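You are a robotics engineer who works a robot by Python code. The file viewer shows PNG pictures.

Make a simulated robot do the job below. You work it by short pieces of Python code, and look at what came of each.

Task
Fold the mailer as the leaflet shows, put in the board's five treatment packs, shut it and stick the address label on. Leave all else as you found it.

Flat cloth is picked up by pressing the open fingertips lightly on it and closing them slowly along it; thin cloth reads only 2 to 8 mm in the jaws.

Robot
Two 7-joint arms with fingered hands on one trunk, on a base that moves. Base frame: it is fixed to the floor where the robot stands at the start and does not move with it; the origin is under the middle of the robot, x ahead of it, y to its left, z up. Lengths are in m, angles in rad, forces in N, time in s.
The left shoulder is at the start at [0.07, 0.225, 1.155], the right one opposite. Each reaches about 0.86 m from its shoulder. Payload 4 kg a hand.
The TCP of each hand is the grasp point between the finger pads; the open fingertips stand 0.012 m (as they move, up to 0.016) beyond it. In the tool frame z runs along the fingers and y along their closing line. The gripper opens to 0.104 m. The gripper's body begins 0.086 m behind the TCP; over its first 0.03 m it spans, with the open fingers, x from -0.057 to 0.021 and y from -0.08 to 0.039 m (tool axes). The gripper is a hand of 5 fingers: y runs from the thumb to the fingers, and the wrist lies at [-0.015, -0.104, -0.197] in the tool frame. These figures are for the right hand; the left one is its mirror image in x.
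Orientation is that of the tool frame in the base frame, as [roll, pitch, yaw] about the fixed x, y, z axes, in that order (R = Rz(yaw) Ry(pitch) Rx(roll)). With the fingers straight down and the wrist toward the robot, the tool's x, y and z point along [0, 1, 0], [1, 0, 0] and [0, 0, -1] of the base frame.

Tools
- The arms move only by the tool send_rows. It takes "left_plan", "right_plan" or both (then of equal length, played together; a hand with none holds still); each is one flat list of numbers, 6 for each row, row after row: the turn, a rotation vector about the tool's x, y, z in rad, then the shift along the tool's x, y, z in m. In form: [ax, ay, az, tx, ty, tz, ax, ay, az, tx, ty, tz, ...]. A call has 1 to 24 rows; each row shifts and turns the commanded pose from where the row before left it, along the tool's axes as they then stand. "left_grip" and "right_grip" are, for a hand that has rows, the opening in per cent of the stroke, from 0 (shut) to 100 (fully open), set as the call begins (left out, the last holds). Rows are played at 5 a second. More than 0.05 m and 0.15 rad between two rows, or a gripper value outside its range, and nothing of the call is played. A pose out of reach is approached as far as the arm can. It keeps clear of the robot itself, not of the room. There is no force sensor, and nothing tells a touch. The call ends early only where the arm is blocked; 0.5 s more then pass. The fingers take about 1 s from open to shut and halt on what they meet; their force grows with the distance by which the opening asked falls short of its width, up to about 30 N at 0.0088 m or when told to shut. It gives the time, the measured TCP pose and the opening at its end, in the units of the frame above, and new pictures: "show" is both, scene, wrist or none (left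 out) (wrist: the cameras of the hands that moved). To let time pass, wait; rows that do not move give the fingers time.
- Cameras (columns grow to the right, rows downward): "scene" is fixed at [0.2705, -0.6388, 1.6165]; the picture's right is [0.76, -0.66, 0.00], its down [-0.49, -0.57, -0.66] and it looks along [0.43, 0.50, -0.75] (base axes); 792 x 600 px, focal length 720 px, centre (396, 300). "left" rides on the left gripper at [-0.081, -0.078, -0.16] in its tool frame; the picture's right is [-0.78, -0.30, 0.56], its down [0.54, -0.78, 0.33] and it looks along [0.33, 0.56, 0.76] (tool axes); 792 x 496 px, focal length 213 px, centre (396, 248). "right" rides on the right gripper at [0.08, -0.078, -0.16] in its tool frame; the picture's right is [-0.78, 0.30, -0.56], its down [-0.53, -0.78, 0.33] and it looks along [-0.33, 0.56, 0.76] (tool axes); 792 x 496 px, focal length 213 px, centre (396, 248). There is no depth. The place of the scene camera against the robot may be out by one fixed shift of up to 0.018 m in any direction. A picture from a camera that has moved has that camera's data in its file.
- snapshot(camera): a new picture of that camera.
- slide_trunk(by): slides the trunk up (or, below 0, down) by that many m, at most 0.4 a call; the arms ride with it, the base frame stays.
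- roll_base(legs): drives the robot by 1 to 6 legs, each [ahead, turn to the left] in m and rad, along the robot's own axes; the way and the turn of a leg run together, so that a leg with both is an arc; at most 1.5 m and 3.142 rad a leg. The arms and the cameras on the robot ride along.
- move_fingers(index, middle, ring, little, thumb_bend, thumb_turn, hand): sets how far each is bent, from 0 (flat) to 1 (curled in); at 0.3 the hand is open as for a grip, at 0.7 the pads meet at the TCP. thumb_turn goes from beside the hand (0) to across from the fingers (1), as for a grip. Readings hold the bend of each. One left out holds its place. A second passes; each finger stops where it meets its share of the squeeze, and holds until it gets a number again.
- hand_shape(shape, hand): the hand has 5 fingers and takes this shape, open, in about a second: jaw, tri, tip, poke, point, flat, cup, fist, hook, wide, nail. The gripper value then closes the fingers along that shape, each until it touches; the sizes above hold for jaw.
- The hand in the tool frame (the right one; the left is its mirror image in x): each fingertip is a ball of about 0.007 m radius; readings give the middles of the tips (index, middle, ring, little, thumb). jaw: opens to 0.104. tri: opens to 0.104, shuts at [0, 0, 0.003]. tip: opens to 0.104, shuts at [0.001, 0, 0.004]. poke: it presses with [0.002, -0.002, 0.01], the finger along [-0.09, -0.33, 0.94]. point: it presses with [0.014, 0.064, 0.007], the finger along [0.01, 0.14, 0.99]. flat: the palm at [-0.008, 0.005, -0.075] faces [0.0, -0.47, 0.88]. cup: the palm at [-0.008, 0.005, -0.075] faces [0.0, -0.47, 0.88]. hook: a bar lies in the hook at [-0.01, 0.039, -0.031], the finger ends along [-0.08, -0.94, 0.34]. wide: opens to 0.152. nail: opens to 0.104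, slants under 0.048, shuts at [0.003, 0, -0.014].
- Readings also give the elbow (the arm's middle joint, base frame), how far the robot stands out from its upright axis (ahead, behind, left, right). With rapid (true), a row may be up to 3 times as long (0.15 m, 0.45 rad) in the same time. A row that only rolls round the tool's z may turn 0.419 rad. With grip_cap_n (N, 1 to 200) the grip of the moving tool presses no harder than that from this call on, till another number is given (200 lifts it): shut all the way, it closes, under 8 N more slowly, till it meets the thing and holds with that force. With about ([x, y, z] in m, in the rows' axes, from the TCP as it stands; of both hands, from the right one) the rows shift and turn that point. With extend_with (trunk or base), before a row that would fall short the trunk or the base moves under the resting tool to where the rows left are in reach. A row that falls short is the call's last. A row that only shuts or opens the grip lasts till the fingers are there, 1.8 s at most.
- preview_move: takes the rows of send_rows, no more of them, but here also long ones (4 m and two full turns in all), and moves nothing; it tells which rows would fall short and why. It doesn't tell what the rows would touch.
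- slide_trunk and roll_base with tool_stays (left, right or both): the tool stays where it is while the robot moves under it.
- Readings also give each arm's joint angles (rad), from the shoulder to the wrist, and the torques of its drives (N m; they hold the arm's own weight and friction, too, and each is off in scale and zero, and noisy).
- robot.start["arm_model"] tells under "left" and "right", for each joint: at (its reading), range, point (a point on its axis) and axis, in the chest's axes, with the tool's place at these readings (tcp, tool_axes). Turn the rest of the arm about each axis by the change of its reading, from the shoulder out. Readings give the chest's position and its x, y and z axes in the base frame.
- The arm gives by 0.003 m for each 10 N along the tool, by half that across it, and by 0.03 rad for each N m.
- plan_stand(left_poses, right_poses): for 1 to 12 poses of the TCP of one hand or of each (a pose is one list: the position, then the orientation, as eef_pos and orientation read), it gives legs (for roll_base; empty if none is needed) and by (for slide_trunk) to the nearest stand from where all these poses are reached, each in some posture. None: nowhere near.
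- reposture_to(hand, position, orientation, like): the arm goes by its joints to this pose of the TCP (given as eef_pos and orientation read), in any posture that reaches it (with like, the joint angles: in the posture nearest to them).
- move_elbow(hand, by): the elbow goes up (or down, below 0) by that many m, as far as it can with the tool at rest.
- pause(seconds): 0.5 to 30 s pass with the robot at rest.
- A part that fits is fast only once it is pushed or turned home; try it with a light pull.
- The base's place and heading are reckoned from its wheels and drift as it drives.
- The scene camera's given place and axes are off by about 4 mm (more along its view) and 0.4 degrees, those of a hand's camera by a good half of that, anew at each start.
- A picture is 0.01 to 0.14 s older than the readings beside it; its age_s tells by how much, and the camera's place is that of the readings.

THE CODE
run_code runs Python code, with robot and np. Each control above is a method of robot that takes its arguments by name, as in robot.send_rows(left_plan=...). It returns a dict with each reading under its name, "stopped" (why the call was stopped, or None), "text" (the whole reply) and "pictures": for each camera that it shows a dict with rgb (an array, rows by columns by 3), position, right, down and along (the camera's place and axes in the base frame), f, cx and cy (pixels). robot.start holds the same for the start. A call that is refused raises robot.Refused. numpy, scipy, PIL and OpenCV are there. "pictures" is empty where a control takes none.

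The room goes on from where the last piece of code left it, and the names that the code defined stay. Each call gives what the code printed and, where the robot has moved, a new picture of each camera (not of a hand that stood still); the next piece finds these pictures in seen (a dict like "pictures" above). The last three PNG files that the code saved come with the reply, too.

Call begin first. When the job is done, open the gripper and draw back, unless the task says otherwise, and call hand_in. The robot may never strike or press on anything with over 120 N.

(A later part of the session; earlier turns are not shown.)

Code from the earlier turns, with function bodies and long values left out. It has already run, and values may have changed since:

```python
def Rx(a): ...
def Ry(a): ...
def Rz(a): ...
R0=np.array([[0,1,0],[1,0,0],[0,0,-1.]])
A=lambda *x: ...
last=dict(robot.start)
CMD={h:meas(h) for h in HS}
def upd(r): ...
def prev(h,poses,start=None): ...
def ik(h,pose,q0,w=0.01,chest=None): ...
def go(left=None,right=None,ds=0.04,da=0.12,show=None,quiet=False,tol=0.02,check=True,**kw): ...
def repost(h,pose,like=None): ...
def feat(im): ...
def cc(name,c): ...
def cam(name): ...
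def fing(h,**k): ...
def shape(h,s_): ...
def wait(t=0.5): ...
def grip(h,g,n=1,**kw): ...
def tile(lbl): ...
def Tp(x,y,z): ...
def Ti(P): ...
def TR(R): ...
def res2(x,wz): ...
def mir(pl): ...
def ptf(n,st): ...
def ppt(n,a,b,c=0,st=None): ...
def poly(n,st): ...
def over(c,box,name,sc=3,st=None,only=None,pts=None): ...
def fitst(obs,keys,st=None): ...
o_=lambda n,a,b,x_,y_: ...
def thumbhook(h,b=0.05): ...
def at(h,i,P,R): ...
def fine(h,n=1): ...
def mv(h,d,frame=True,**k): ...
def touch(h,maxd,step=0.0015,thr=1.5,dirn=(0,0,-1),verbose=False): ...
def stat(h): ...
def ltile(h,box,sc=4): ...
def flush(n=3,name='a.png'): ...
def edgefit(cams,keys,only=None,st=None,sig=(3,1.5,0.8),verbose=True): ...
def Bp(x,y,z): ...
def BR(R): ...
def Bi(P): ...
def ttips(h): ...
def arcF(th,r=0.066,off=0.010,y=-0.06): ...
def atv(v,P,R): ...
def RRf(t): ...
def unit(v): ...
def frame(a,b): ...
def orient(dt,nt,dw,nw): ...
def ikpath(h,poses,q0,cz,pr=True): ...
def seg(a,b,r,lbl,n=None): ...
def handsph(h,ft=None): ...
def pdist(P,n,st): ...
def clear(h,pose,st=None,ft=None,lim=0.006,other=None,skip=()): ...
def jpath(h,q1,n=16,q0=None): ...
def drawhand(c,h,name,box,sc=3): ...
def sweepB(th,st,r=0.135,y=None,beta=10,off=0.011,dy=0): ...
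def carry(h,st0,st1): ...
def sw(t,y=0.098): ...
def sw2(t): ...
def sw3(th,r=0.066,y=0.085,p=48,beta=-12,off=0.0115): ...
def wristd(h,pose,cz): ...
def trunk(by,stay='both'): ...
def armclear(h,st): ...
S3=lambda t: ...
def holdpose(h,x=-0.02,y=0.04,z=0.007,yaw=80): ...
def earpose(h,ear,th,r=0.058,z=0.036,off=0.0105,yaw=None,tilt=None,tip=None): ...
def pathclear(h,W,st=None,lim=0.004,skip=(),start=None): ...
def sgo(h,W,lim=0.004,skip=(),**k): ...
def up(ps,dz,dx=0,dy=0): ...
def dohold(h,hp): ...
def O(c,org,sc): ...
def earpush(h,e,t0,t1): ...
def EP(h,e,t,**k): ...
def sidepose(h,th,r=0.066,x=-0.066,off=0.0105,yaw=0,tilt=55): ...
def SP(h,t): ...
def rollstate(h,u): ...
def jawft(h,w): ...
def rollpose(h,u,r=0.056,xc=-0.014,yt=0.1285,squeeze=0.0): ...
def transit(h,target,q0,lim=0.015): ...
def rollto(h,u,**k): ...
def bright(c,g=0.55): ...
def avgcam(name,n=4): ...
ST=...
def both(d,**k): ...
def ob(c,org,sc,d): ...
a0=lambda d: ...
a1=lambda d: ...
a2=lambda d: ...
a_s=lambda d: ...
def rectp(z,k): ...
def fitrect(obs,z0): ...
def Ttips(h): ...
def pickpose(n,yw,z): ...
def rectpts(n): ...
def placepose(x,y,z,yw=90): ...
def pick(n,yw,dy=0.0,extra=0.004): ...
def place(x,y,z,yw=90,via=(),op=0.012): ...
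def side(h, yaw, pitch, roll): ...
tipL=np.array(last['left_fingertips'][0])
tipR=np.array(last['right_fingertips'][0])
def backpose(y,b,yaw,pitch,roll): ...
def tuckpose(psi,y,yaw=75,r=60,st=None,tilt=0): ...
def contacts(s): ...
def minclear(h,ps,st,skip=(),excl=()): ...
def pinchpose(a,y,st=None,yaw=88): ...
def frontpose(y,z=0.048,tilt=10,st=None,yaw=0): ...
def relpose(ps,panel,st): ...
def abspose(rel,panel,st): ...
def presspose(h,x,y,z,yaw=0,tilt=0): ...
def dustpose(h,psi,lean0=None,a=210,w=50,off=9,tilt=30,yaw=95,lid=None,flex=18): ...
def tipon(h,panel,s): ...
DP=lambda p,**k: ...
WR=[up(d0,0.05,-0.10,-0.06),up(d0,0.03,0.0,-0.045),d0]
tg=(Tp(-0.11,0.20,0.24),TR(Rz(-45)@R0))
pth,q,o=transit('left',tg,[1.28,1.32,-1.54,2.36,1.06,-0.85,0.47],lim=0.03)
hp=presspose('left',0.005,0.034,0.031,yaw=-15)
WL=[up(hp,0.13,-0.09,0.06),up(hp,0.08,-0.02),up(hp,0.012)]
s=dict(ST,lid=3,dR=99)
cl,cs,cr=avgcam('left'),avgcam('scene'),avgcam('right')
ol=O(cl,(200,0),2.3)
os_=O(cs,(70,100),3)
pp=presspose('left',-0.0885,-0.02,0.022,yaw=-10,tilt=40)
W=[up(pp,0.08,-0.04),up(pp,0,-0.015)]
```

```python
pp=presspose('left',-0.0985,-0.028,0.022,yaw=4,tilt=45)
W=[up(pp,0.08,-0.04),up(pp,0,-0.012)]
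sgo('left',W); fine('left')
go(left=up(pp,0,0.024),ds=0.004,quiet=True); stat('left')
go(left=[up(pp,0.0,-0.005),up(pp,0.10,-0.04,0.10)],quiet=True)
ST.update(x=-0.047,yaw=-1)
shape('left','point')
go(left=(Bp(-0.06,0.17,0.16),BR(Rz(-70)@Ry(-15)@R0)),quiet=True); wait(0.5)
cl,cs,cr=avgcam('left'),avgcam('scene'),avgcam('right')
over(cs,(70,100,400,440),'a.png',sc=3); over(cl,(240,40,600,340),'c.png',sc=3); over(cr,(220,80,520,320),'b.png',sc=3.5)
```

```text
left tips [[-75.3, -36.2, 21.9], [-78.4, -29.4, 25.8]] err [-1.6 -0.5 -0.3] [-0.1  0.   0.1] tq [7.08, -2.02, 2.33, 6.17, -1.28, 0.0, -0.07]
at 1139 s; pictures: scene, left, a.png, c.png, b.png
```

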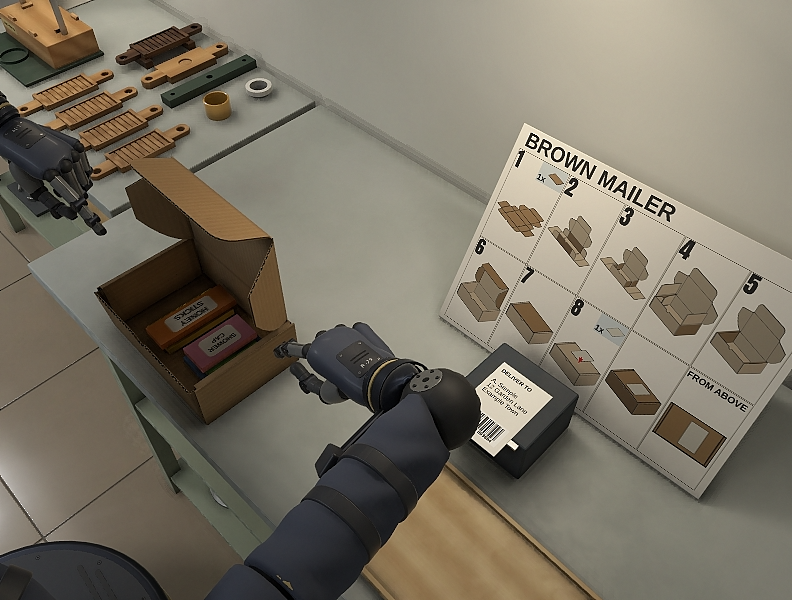

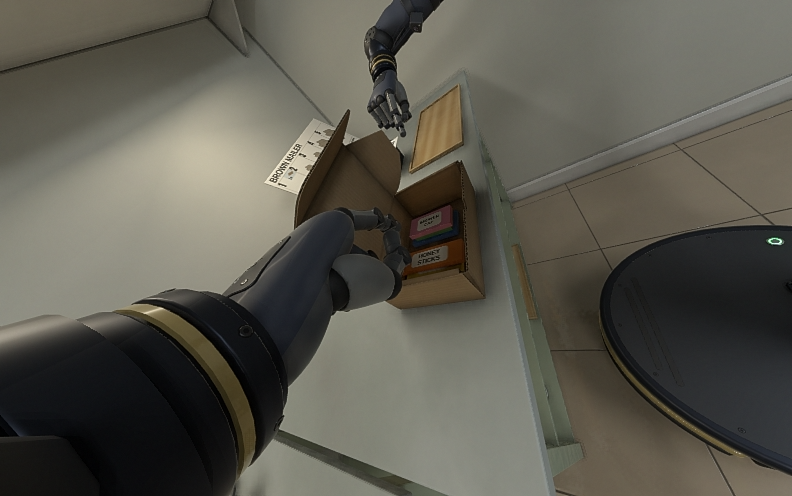

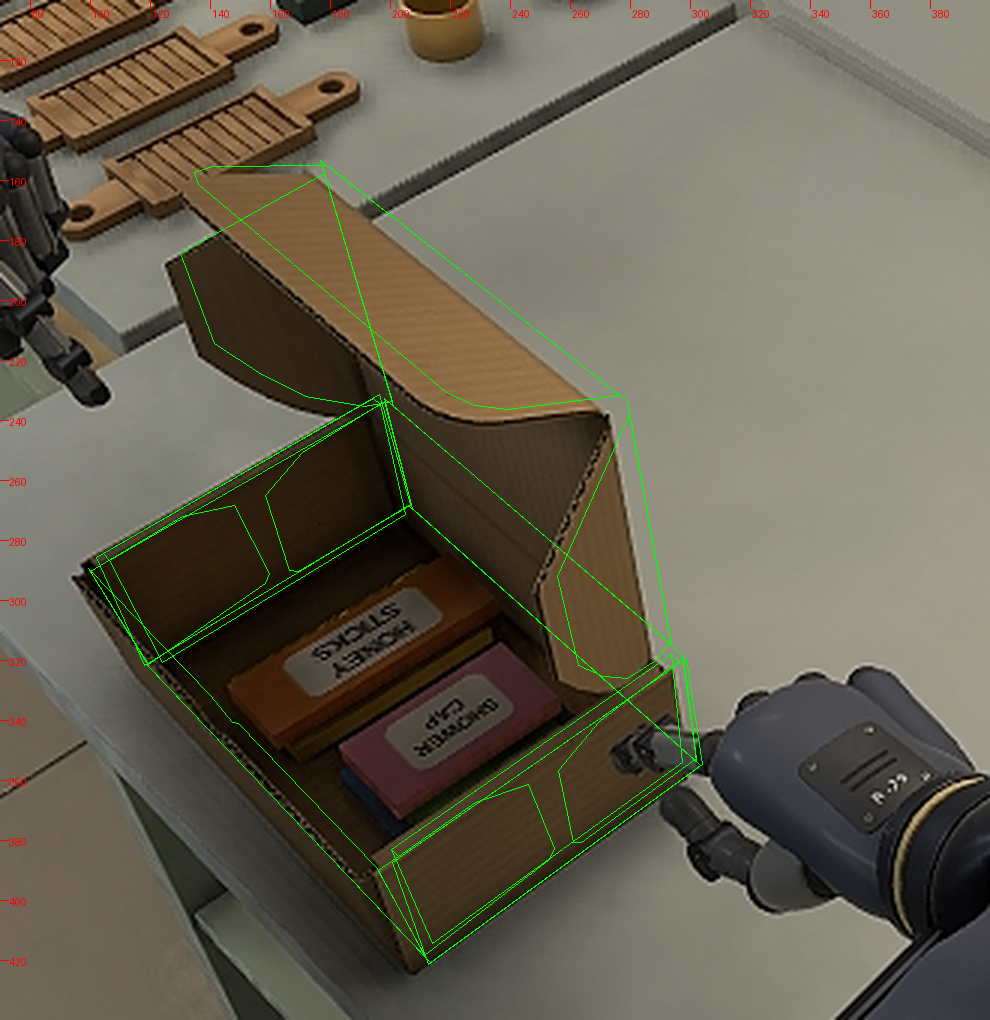

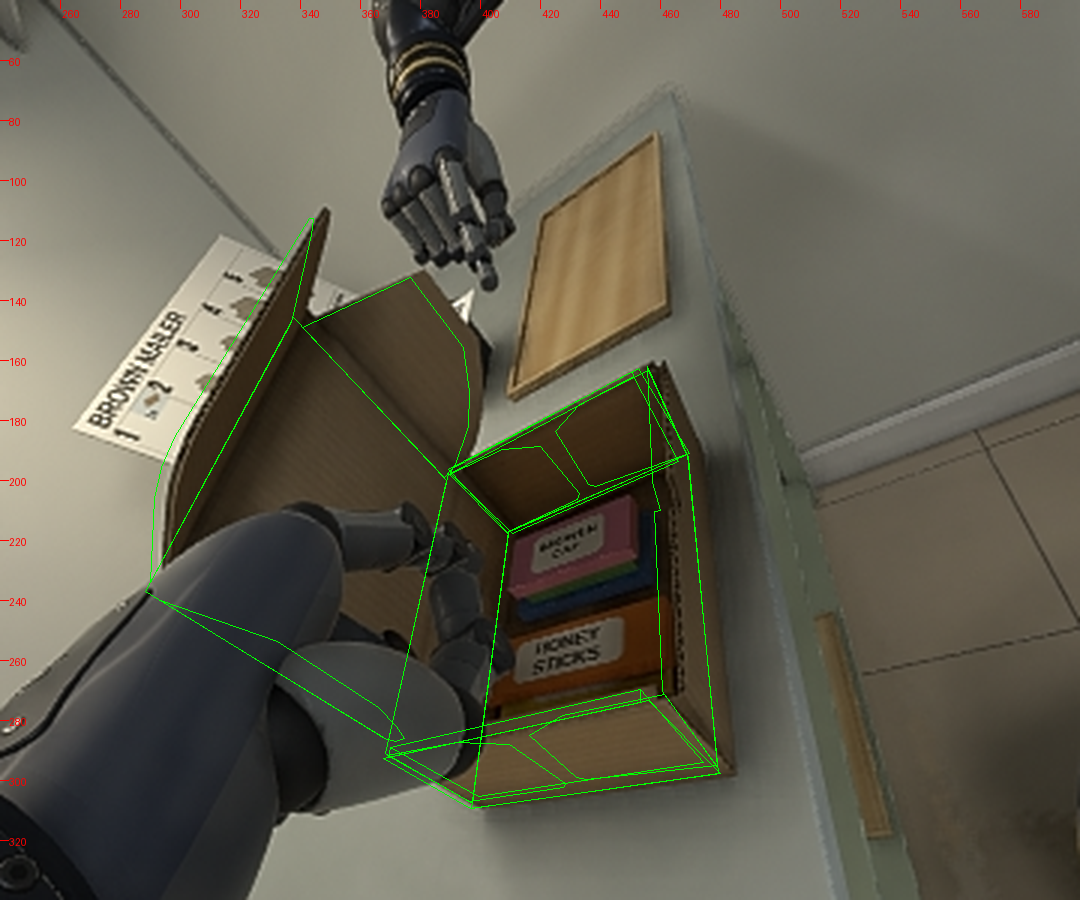

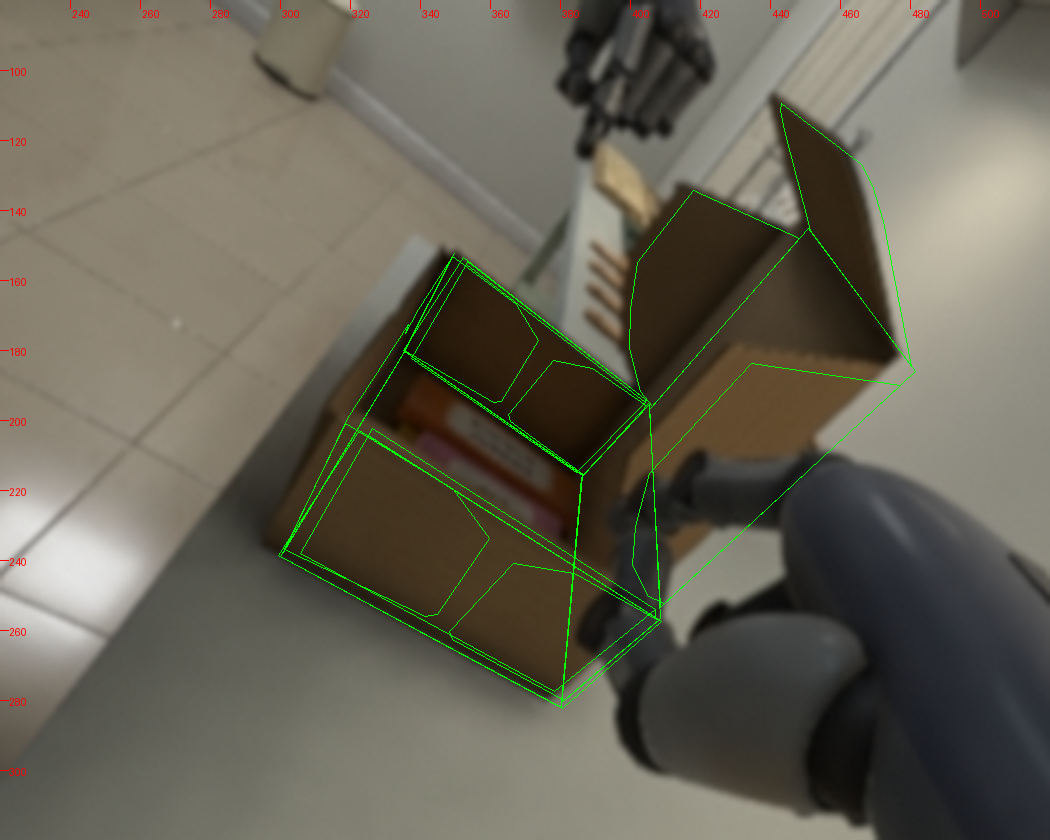

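```python
ol=O(cl,(240,40),3); os_=O(cs,(70,100),3); orr=O(cr,(220,80),3.5)
ST.update(fitst([ol('dR',274,-176,424,270),ol('F',-154.5,-115,666,362),ol('F',-154.5,115,681,694),ol('F',-76.5,116,735,772),ol('SL',77.5,119,478,804),
 os_('lid',304,-107,608,414),os_('dL',274,176,166,263),os_('dL',220,176,199,354),os_('dR',274,-176,538,591),os_('dR',220,-176,556,680),os_('SR',-77.5,-119,414,974),os_('SR',77.5,-119,688,773),os_('F',-154.5,115,73,577),os_('SR',77.5,-196,673,668),
 orr('dL',274,176,680,185),orr('dR',274,-176,738,345),orr('lid',304,-107,899,354),orr('F',-76.5,-116,264,541)],['x','y','yaw','F','lid','dL','dR']))
over(cs,(70,100,400,440),'a.png',sc=3)
SQ=lambda h,psi,l: dustpose(h,psi,a=258,w=48,off=10.5,tilt=25,yaw=82,lid=l)
seq=[(50,2),(70,2),(80,3),(94,4),(94,12),(94,20),(94,28),(94,36),(94,44),(94,52),(94,58)]
for h in ('left','right'):
    print(h,prev(h,[SQ(h,*q_)[0] for q_ in seq])[:120])
    for q_ in seq[::2]:
        ps,s=SQ(h,*q_); print(q_,(Bi(ps[0]+ps[1]@(tipL if h=='left' else tipR))*1000).round(),clear(h,ps,s,lim=0.008))
```

```text
{'x': -0.0548, 'y': -0.0285, 'yaw': -1.5, 'F': 84.1, 'lid': 2.3, 'dL': 69.1, 'dR': 64.7} res [-0.5 -0.1 -1.1 -0.6  0.1 -1.1 -0.8 -0.6  0.1  0.9 -0.  -0.1 -0.1  0.1  0.6 -0.1 -0.3 -0.3  1.2 -0.7 -1.5 -0.2 -0.1  0.1 -0.6 -0.4 -0.7  0.2  0.8 -0.9 -2.2
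  0.5  0.1  0.7  0.1  0.4]
left every row is in reach
left fingertips at the last pose, as now bent (base frame): [[0.446, 0.125, 0.894], [0.451, 0.216,
(50, 2) [ 46. 146. 181.] {'index/dL': 4, 'index_tip/dL': 2}
(80, 3) [ 29. 126. 180.] {'index/dL': 6, 'index_tip/dL': 2}
(94, 12) [ 10. 114. 170.] {'index/dL': 5, 'index_tip/dL': 1}
(94, 28) [-13. 114. 148.] {'index/dL': 5, 'index_tip/dL': 1}
(94, 44) [-29. 114. 120.] {'index/dL': 5, 'index_tip/dL': 1}
(94, 58) [-36. 114.  93.] {'index/dL': 5, 'index_tip/dL': 1, 'index_tip/TL': 6}
right every row is in reach
right fingertips at the last pose, as now bent (base frame): [[0.46, -0.099, 0.89], [0.476, -0.189
(50, 2) [  46. -146.  181.] {'index/dR': 4, 'index_tip/dR': 1}
(80, 3) [  29. -126.  180.] {'index/dR': 6, 'index_tip/dR': 2}
(94, 12) [  10. -114.  170.] {'index/dR': 6, 'index_tip/dR': 2}
(94, 28) [ -13. -114.  148.] {'index/dR': 6, 'index_tip/dR': 2}
(94, 44) [ -29. -114.  120.] {'index/dR': 5, 'index_tip/dR': 2}
(94, 58) [ -36. -114.   93.] {'index/dR': 5, 'index_tip/dR': 2, 'index_tip/TR': 6}
at 1139 s; pictures: scene, a.png
```

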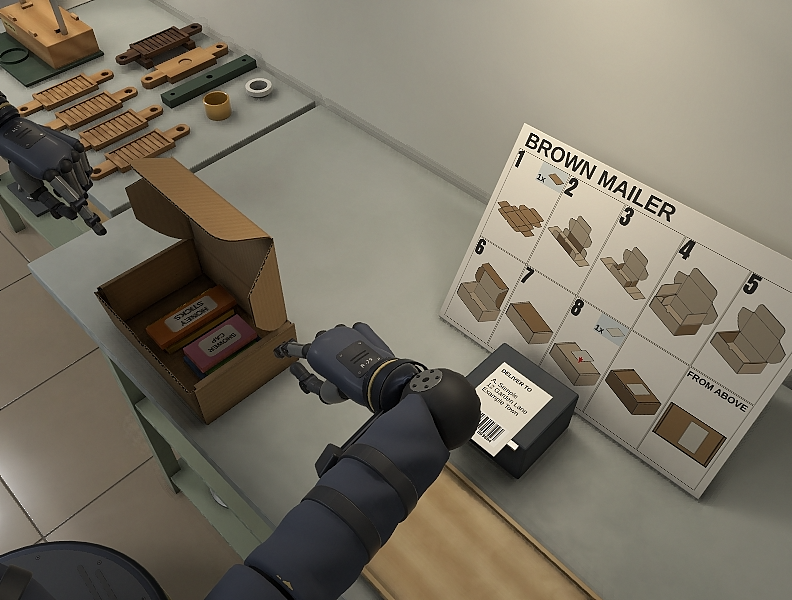

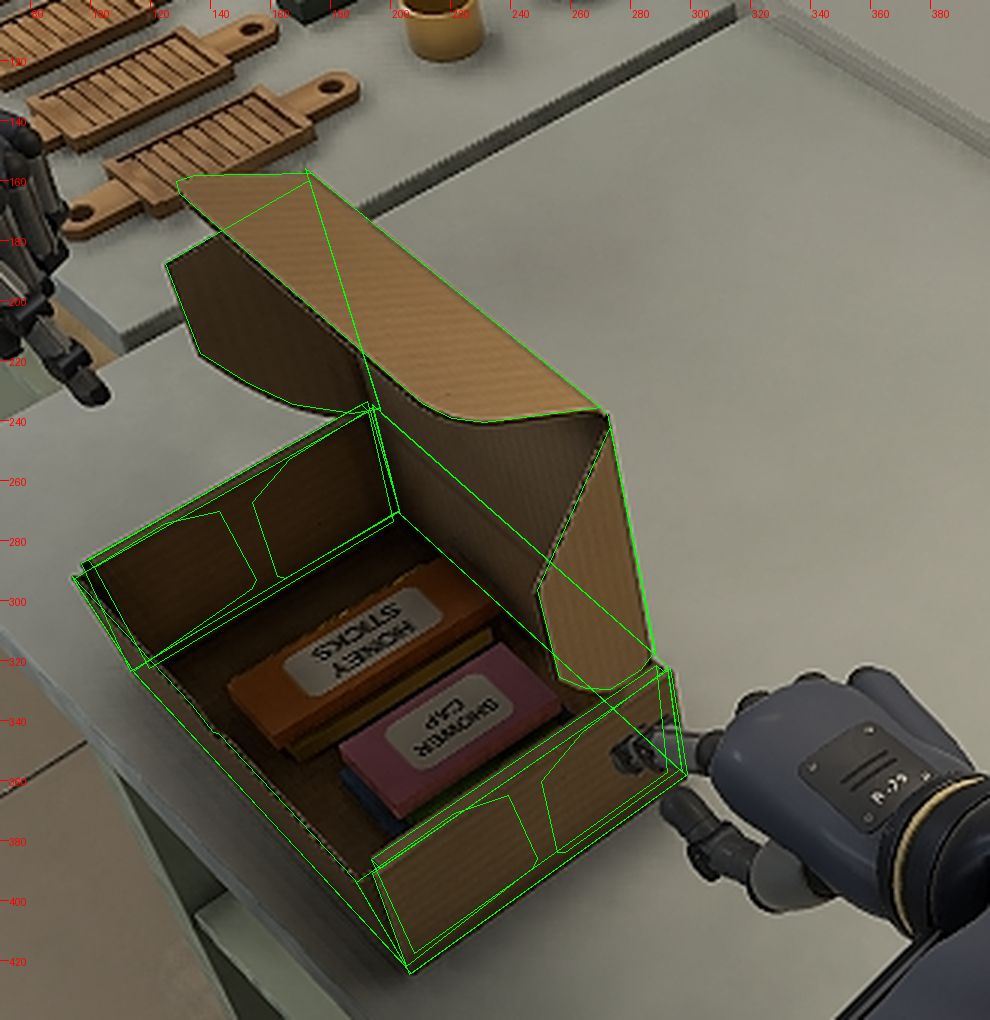

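```python
WL=[up(SQ('left',48,2)[0],0,-0.03,0.04),SQ('left',48,2)[0]]; WR=[up(SQ('right',46,2)[0],0,-0.02,-0.04),SQ('right',46,2)[0]]
print(pathclear('left',WL),pathclear('right',WR))
sgo('left',WL); sgo('right',WR); fine('left'); fine('right'); stat('left'); stat('right')
seq=[(60,2),(70,2),(78,3),(86,3),(94,4)]
go(left=[SQ('left',*q_)[0] for q_ in seq],right=[SQ('right',*q_)[0] for q_ in seq],ds=0.004,quiet=True); wait(0.5); stat('left'); stat('right')
seq=[(94,8),(94,12),(94,16),(94,20)]
go(left=[SQ('left',*q_)[0] for q_ in seq],right=[SQ('right',*q_)[0] for q_ in seq],ds=0.005,quiet=True); wait(0.5); stat('left'); stat('right')
s=dict(ST,lid=20,dL=94,dR=94)
over(cam('scene'),(70,130,340,440),'a.png',sc=3.5,st=s); over(cam('left'),(280,80,600,360),'c.png',sc=3,st=s); over(cam('right'),(220,80,520,340),'b.png',sc=3.2,st=s)
```

```text
{} {}
left tips [[48.0, 146.6, 181.9], [37.5, 185.6, 192.1]] err [ 0.1 -1.1 -0.1] [-0.5 -0.1  0.2] tq [14.14, 6.48, 6.92, 2.1, 0.61, 0.22, -0.01]
right tips [[46.9, -148.2, 181.5], [38.3, -186.9, 191.2]] err [-1.3  0.6 -0.1] [0.1 0.2 0. ] tq [14.94, 5.35, 5.05, 2.67, 0.98, 0.08, -0.02]
left tips [[23.9, 112.1, 177.6], [14.7, 151.2, 189.4]] err [ 0.7 -2.7 -0.5] [-0.5 -0.2  0.3] tq [13.96, 4.98, 5.95, 3.21, 0.6, 0.28, 0.02]
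right tips [[22.0, -114.1, 179.8], [13.6, -152.4, 190.1]] err [-0.9  1.3  1. ] [0.3 0.2 0.2] tq [14.57, 4.67, 4.95, 2.82, 1.09, 0.05, -0.04]
left tips [[-0.8, 112.2, 161.1], [-10.6, 150.3, 171.2]] err [ 1.2 -3.6  0.1] [-0.5 -0.2  0.3] tq [12.84, 6.03, 6.38, 2.56, 0.47, 0.31, 0.02]
right tips [[-4.6, -112.8, 162.0], [-13.4, -150.8, 172.5]] err [-2.   3.   2.1] [0.3 0.1 0.2] tq [13.37, 4.75, 4.8, 2.58, 0.93, 0.03, -0.07]
at 1151 s; pictures: scene, right, left, a.png, c.png, b.png
```

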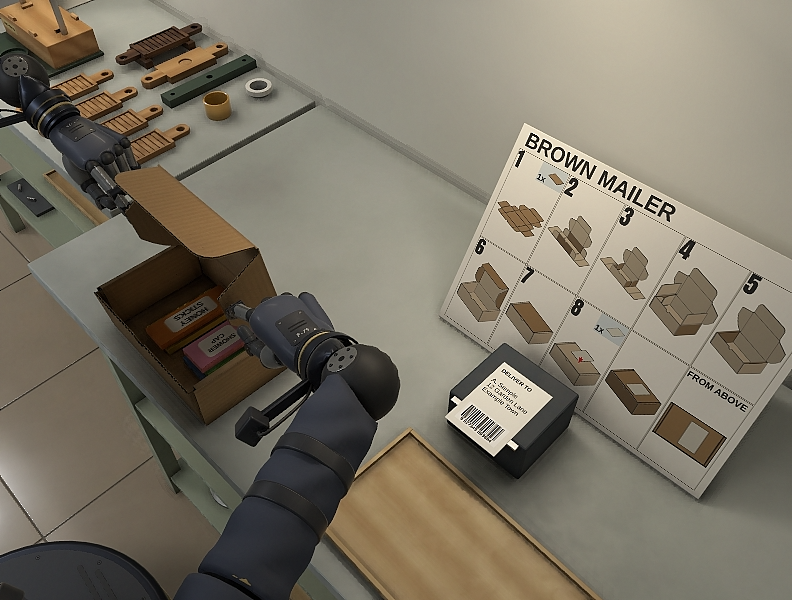

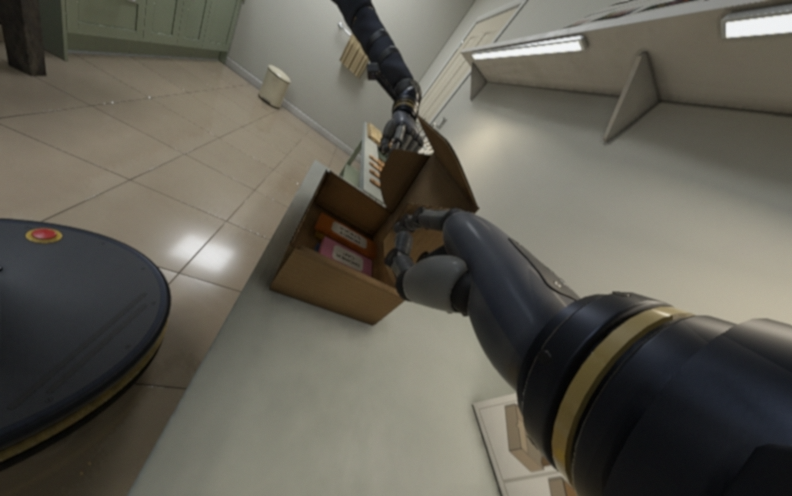

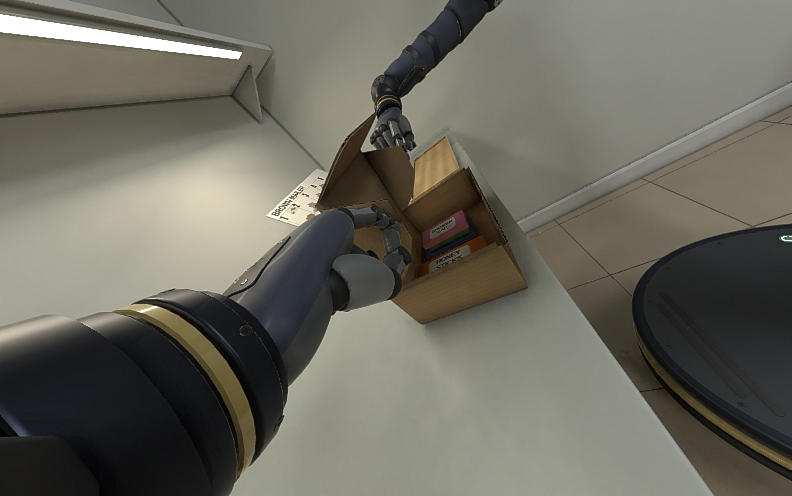

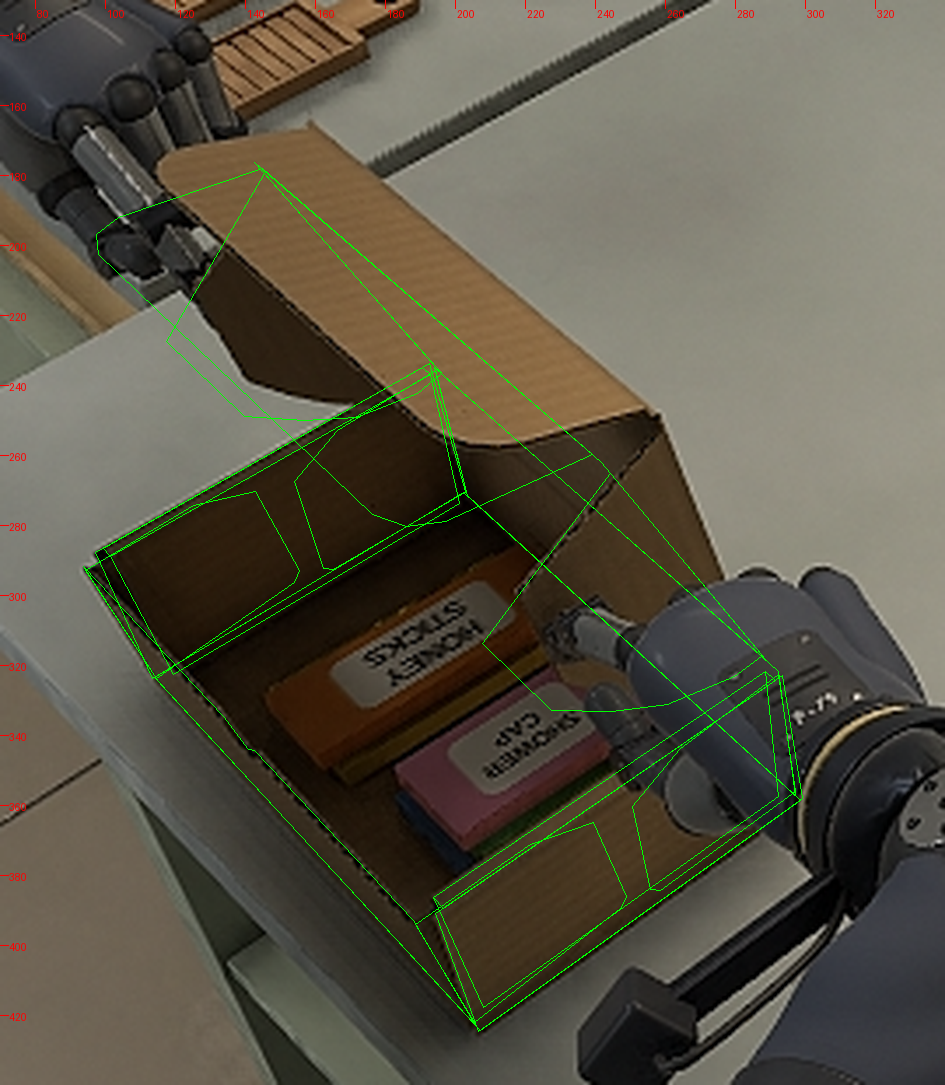

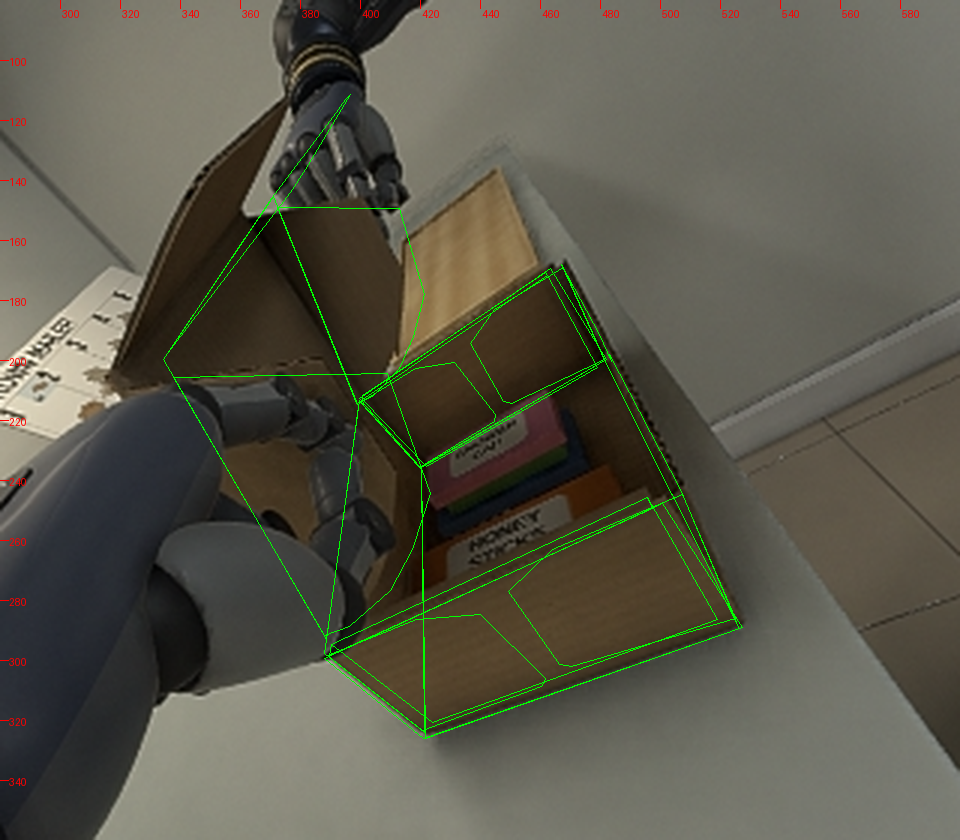

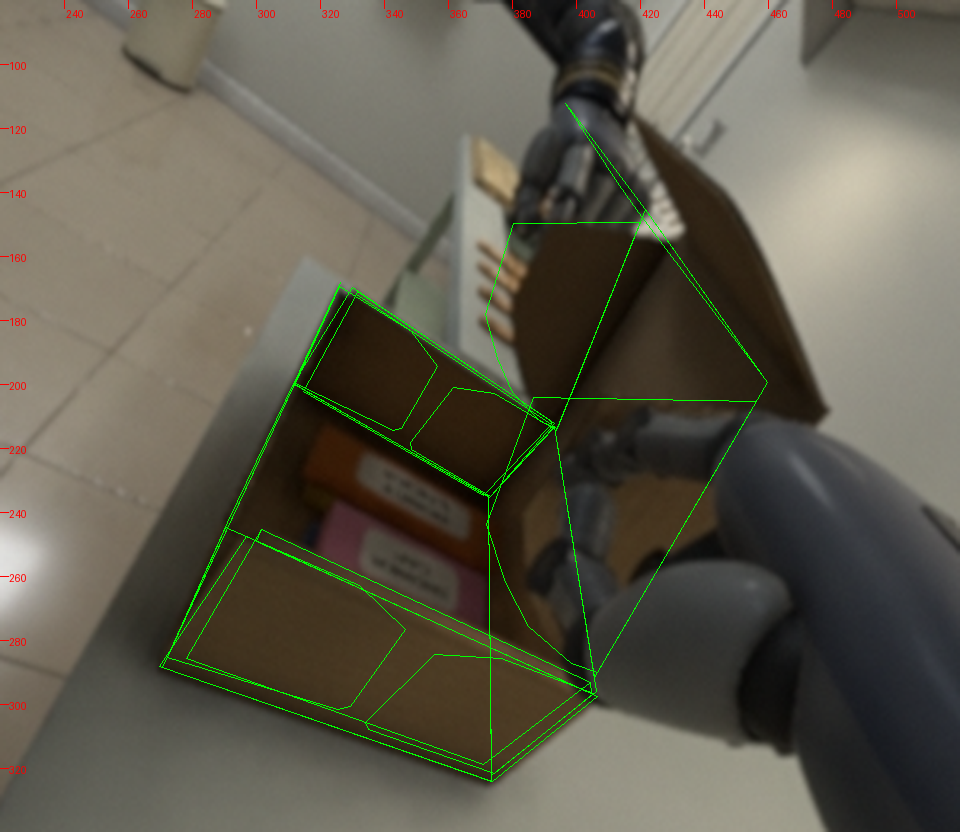

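```python
seq=[(88,17),(78,14),(66,12),(52,10)]
go(left=[SQ('left',*q_)[0] for q_ in seq],right=[SQ('right',*q_)[0] for q_ in seq],ds=0.008,quiet=True)
go(left=up(CMD['left'],0,0,0.05),right=up(CMD['right'],0,0,-0.05),quiet=True)
shape('left','jaw'); shape('right','jaw'); upd(robot.send_rows(left_plan=[0.0]*30,right_plan=[0.0]*30,left_grip=45,right_grip=45)); wait(1.5)
for h in ('left','right'): print(last[h+'_fingertips'])
cl,cs,cr=avgcam('left'),avgcam('scene'),avgcam('right')
over(cs,(70,130,340,440),'a.png',sc=3.5); over(cl,(280,80,600,360),'c.png',sc=3); over(cr,(220,80,520,340),'b.png',sc=3.2)
```

```text
[[-0.0056, 0.0302, 0.004], [0.0108, 0.0293, 0.0031], [0.0265, 0.0308, 0.0006], [0.0421, 0.0337, -0.0111], [0.0, -0.0324, 0.0025]]
[[0.0064, 0.0299, 0.0041], [-0.0112, 0.0298, 0.0033], [-0.0277, 0.0313, 0.001], [-0.0417, 0.0335, -0.0121], [-0.0001, -0.0315, 0.0037]]
at 1159 s; pictures: scene, right, left, a.png, c.png, b.png
```

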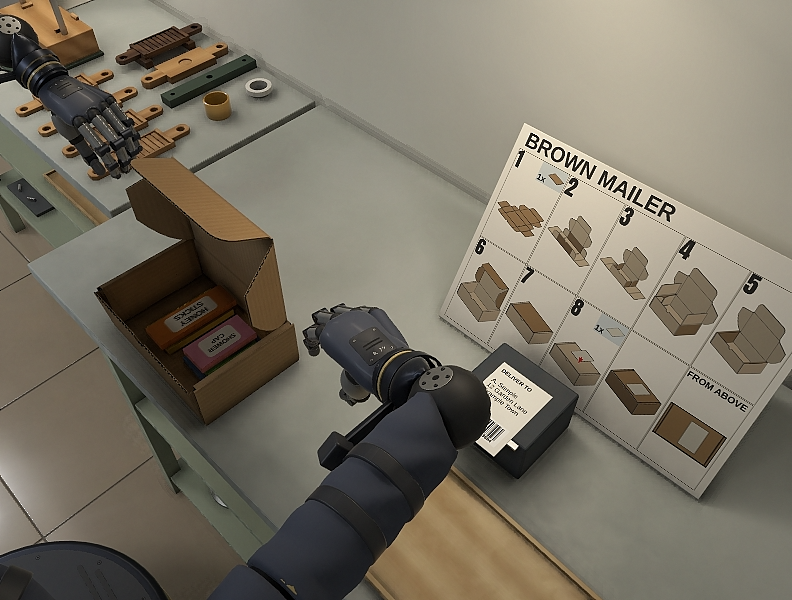

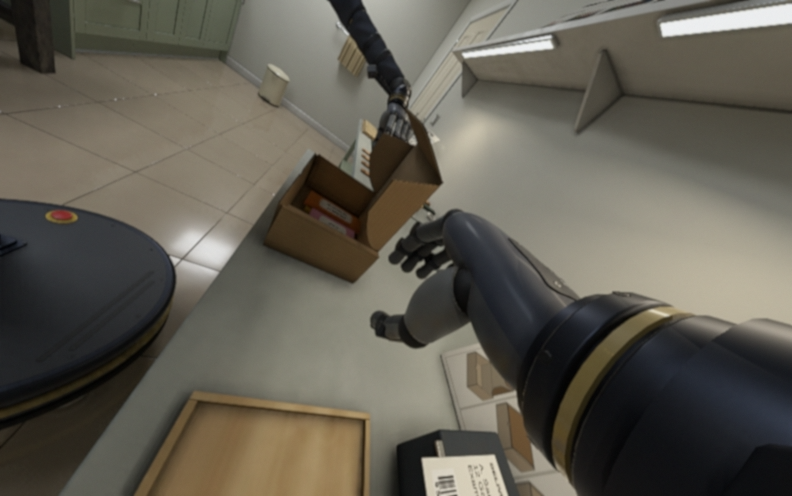

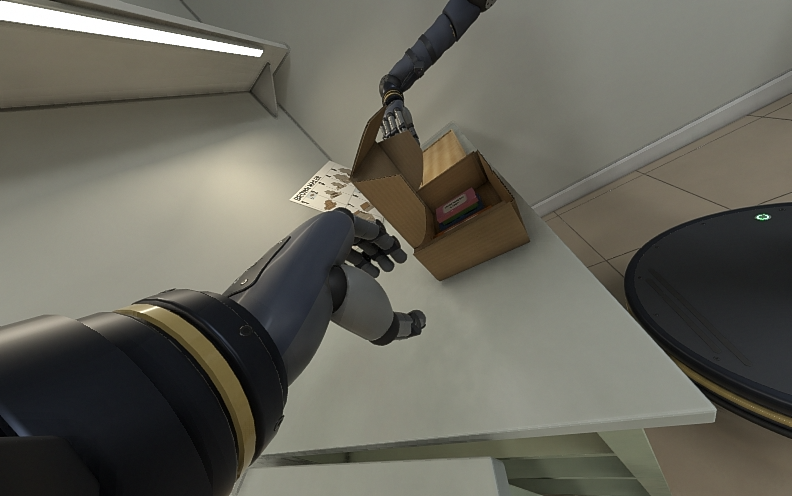

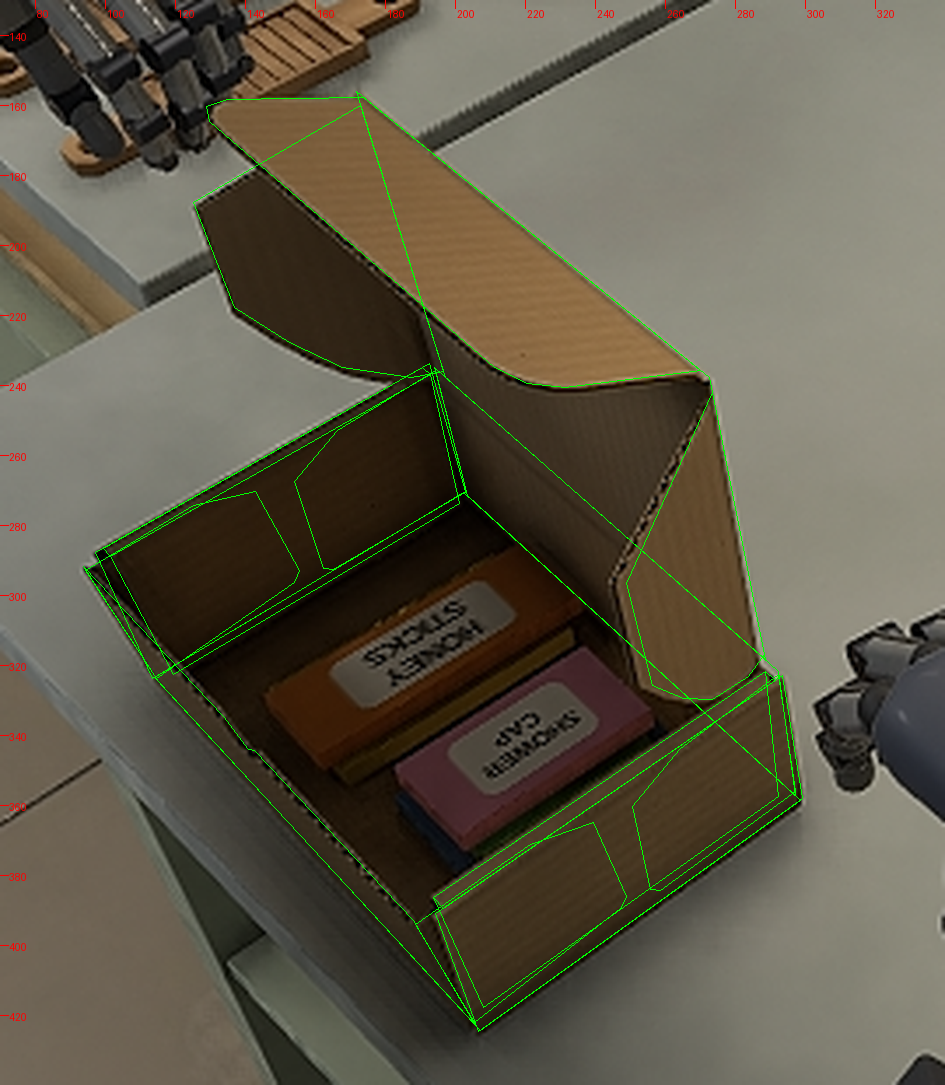

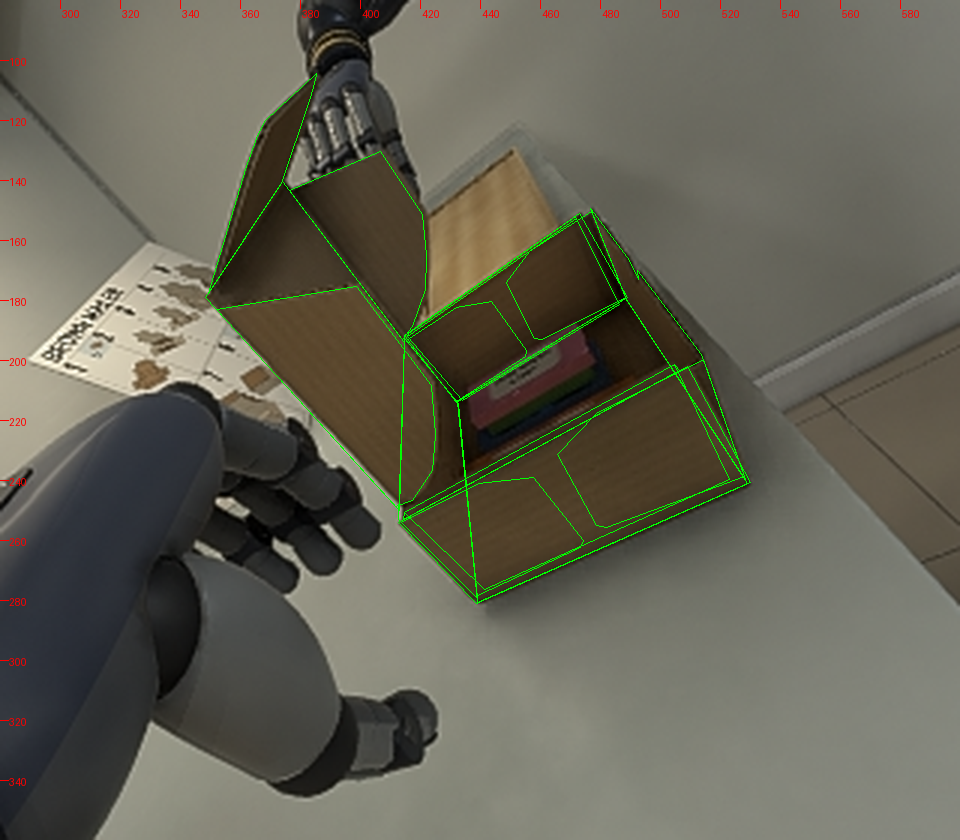

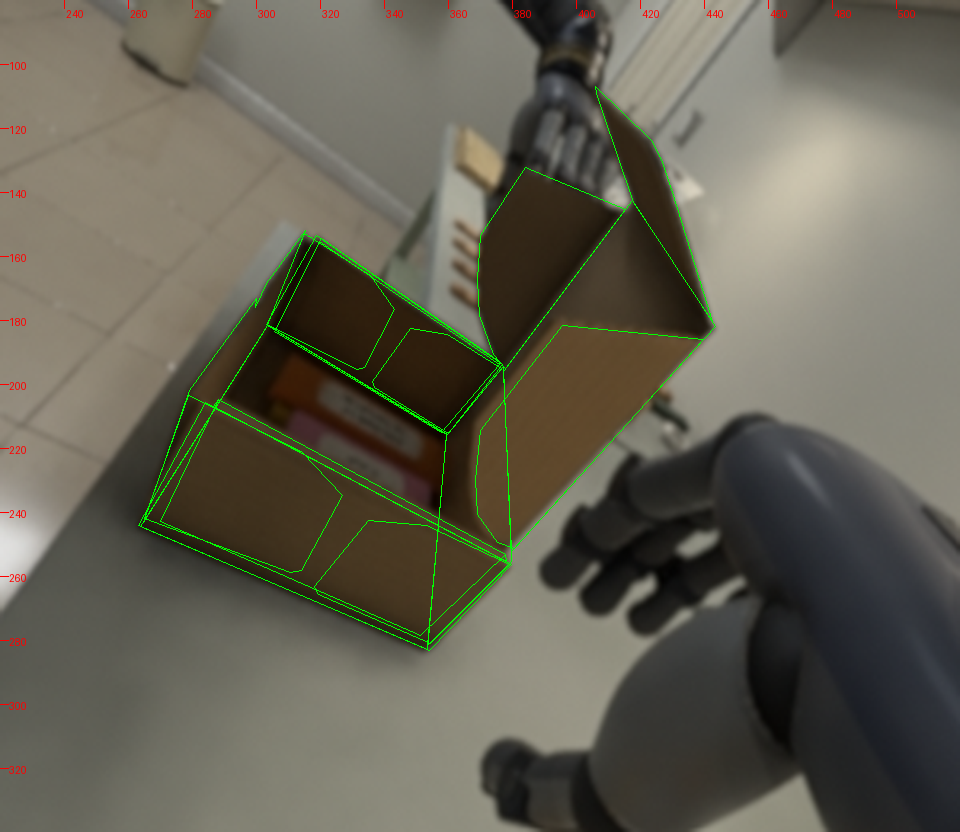

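```python
ST.update(dR=68)
def strad(h,lid,bt=111.5,cf=-9.5,ct=47,at_=264,pitch=15,back=0,out=0,st=None):
    sg=1 if h=='left' else -1; ft=np.array(last[h+'_fingertips']); s=dict(st or ST,lid=lid)
    f=ft[:2].mean(0); t=ft[4]; d=np.linalg.norm((f-t)[1:])*1000
    al=np.degrees(np.arccos(min(1,(ct-cf)/d)))
    # lid frame: x=a (up the lid), y=b, z=c (inward)
    Rb=np.array([[-sg,0,0],[0,0,-sg],[0,-1,0]],float)  # tool x along -sg*a, tool y along -c, tool z along -sg*b
    assert np.linalg.det(Rb)>0
    Rl=Rx(-sg*al)@Rb@Ry(sg*pitch)
    R,tt=ptf('lid',s); P=A(at_,sg*(bt+out),ct-back)/1000
    return (tt+R@(P-Rl@t),R@Rl),s
for h in ('left','right'):
    ps,s=strad(h,2); R,t=ptf('lid',s); print(h,(((ps[0]+np.array(last[h+'_fingertips'])@ps[1].T)-t)@R*1000).round().tolist(), (ps[1].T@BR(np.eye(3))).round(2).tolist())
    W=[strad(h,2,out=60,back=8)[0],ps]+[strad(h,l)[0] for l in (20,40,58)]
    print(prev(h,W)[:260].split('\n')[0]); q=last[h+'_joint angles']
    for w,l in zip(W[1:],(2,20,40,58)):
        q,e=ik(h,w,q); print(l,q.round(2),round(e,3),clear(h,w,dict(ST,lid=l,dL=95,dR=95),lim=0.005))
```

```text
left [[269.0, 83.0, -9.0], [253.0, 88.0, -10.0], [239.0, 93.0, -14.0], [227.0, 106.0, -23.0], [264.0, 111.0, 47.0]] [[0.12, 0.24, -0.96], [0.91, -0.42, 0.02], [-0.4, -0.88, -0.27]]
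every row is in reach
2 [ 0.9   0.87 -1.3   1.38  2.81 -0.74 -0.43] 0.0 {'index/lid': 4, 'index_tip/lid': -1, 'middle_tip/lid': 0, 'ring_tip/lid': 4, 'thumb_tip/dL': -1}
20 [ 0.69  0.91 -1.11  1.52  2.81 -0.67 -0.8 ] 0.0 {'index/lid': 4, 'index_tip/lid': -1, 'middle_tip/lid': 0, 'ring_tip/lid': 4, 'thumb_tip/dL': -1}
40 [ 0.43  0.89 -0.88  1.58  2.81 -0.7  -1.24] 0.0 {'index/lid': 4, 'index_tip/lid': -1, 'middle_tip/lid': 0, 'ring_tip/lid': 4, 'thumb_tip/dL': -1}
58 [ 0.26  0.8  -0.74  1.54  2.8  -0.81 -1.63] 0.0 {'index/lid': 4, 'index_tip/lid': -1, 'middle_tip/lid': 0, 'ring_tip/lid': 4, 'thumb_tip/dL': -1}
right [[270.0, -86.0, -9.0], [253.0, -91.0, -11.0], [238.0, -96.0, -15.0], [228.0, -110.0, -23.0], [264.0, -111.0, 47.0]] [[-0.12, 0.24, 0.96], [0.92, 0.39, 0.02], [-0.37, 0.89, -0.27]]
every row is in reach
2 [ 0.74  0.66 -0.9   1.25  2.36 -0.94 -0.18] 0.0 {'index/lid': 4, 'index_tip/lid': -1, 'middle_tip/lid': 1, 'thumb_tip/dR': -1}
20 [ 0.55  0.69 -0.76  1.41  2.37 -0.87 -0.52] 0.0 {'index/lid': 4, 'index_tip/lid': -1, 'middle_tip/lid': 1, 'thumb_tip/dR': -1}
40 [ 0.35  0.65 -0.6   1.47  2.39 -0.91 -0.95] 0.0 {'index/lid': 4, 'index_tip/lid': -1, 'middle_tip/lid': 1, 'thumb_tip/dR': -1}
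58 [ 0.23  0.56 -0.48  1.42  2.4  -1.03 -1.36] 0.0 {'index/lid': 4, 'index_tip/lid': -1, 'middle_tip/lid': 1, 'thumb_tip/dR': -1}
at 1159 s; pictures: scene
```

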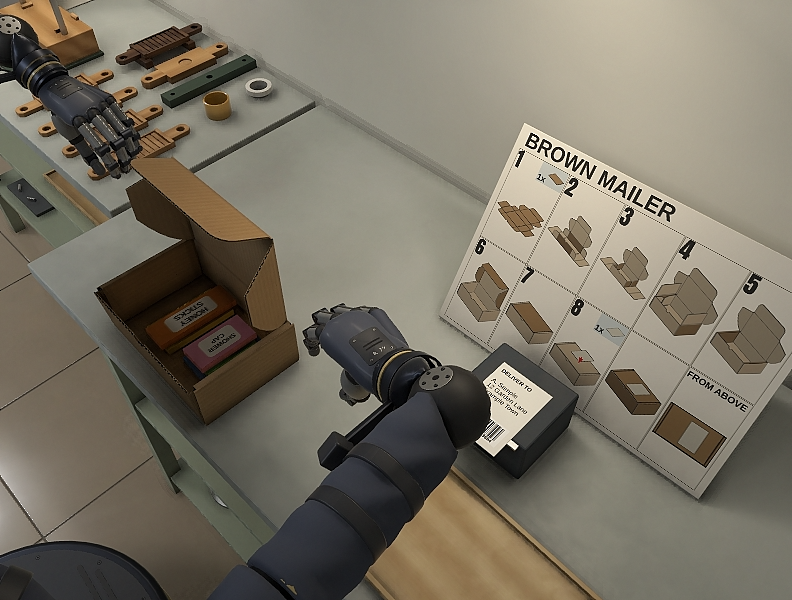

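```python
K=dict(ct=49,pitch=22,bt=112)
HS=('left','right')
for h in HS:
    W=[strad(h,2,out=75,back=7,**K)[0],strad(h,2,out=32,back=7,**K)[0]]
    print(h,pathclear(h,W),prev(h,W+[strad(h,l,**K)[0] for l in (2,20,40,58)])[:200].split('\n')[0])
    sgo(h,W); fine(h); stat(h); print(last[h+'_joint angles'])
FT0={h:np.array(last[h+'_fingertips']) for h in HS}
go(**{h:[strad(h,2,out=o,back=b,**K)[0] for o,b in ((20,6),(10,4),(0,2))] for h in HS},ds=0.004,quiet=True); wait(0.5); stat('left'); stat('right')
go(**{h:[strad(h,l,**K)[0] for l in (5,10,15,20)] for h in HS},ds=0.005,da=0.04,quiet=True); wait(0.5); stat('left'); stat('right')
s=dict(ST,lid=20,dL=94,dR=94)
over(cam('scene'),(70,130,340,440),'a.png',sc=3.5,st=s); over(cam('left'),(280,150,620,496),'c.png',sc=3,st=s); over(cam('right'),(170,150,520,496),'b.png',sc=3,st=s)
```

```text
left {} every row is in reach
left tips [[92.8, 118.7, 191.7], [35.1, 143.1, 185.8]] err [ 1.1 -0.9 -0.8] [ 0.1 -0.3  0.1] tq [13.73, 6.43, 6.41, 3.37, 0.47, 0.22, -0.12]
[0.716, 0.922, -0.988, 1.475, 2.435, -0.705, -0.197]
right {} every row is in reach
right tips [[92.4, -123.7, 194.8], [34.6, -144.5, 188.2]] err [ 0.7 -0.7  1.3] [ 0.   0.3 -0.4] tq [14.91, 4.81, 5.29, 2.77, 0.81, 0.0, -0.12]
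[0.693, 0.745, -0.822, 1.361, 2.203, -0.862, -0.077]
left tips [[88.3, 88.1, 189.4], [31.5, 112.3, 183.8]] err [ 1.7  0.5 -3. ] [ 0.1 -0.3  0. ] tq [14.49, 4.8, 6.32, 3.81, 0.53, 0.31, -0.12]
right tips [[90.1, -90.9, 193.9], [31.8, -112.6, 187.7]] err [ 3.5 -0.1  0.5] [ 0.   0.3 -0.3] tq [14.95, 3.59, 5.47, 3.07, 0.81, 0.06, -0.13]
left tips [[49.2, 92.3, 184.8], [-5.6, 114.6, 162.6]] err [-0.5  3.1 -2.9] [ 0.3  0.  -0.1] tq [9.68, 6.43, 4.78, 5.15, 0.18, -0.08, -0.09]
right tips [[51.0, -89.2, 190.1], [-1.2, -112.5, 166.4]] err [ 2.5 -1.2  0.7] [-0.1  0.3 -0.6] tq [12.72, 4.26, 4.64, 3.47, 0.72, -0.02, -0.14]
at 1174 s; pictures: scene, right, left, a.png, c.png, b.png
```

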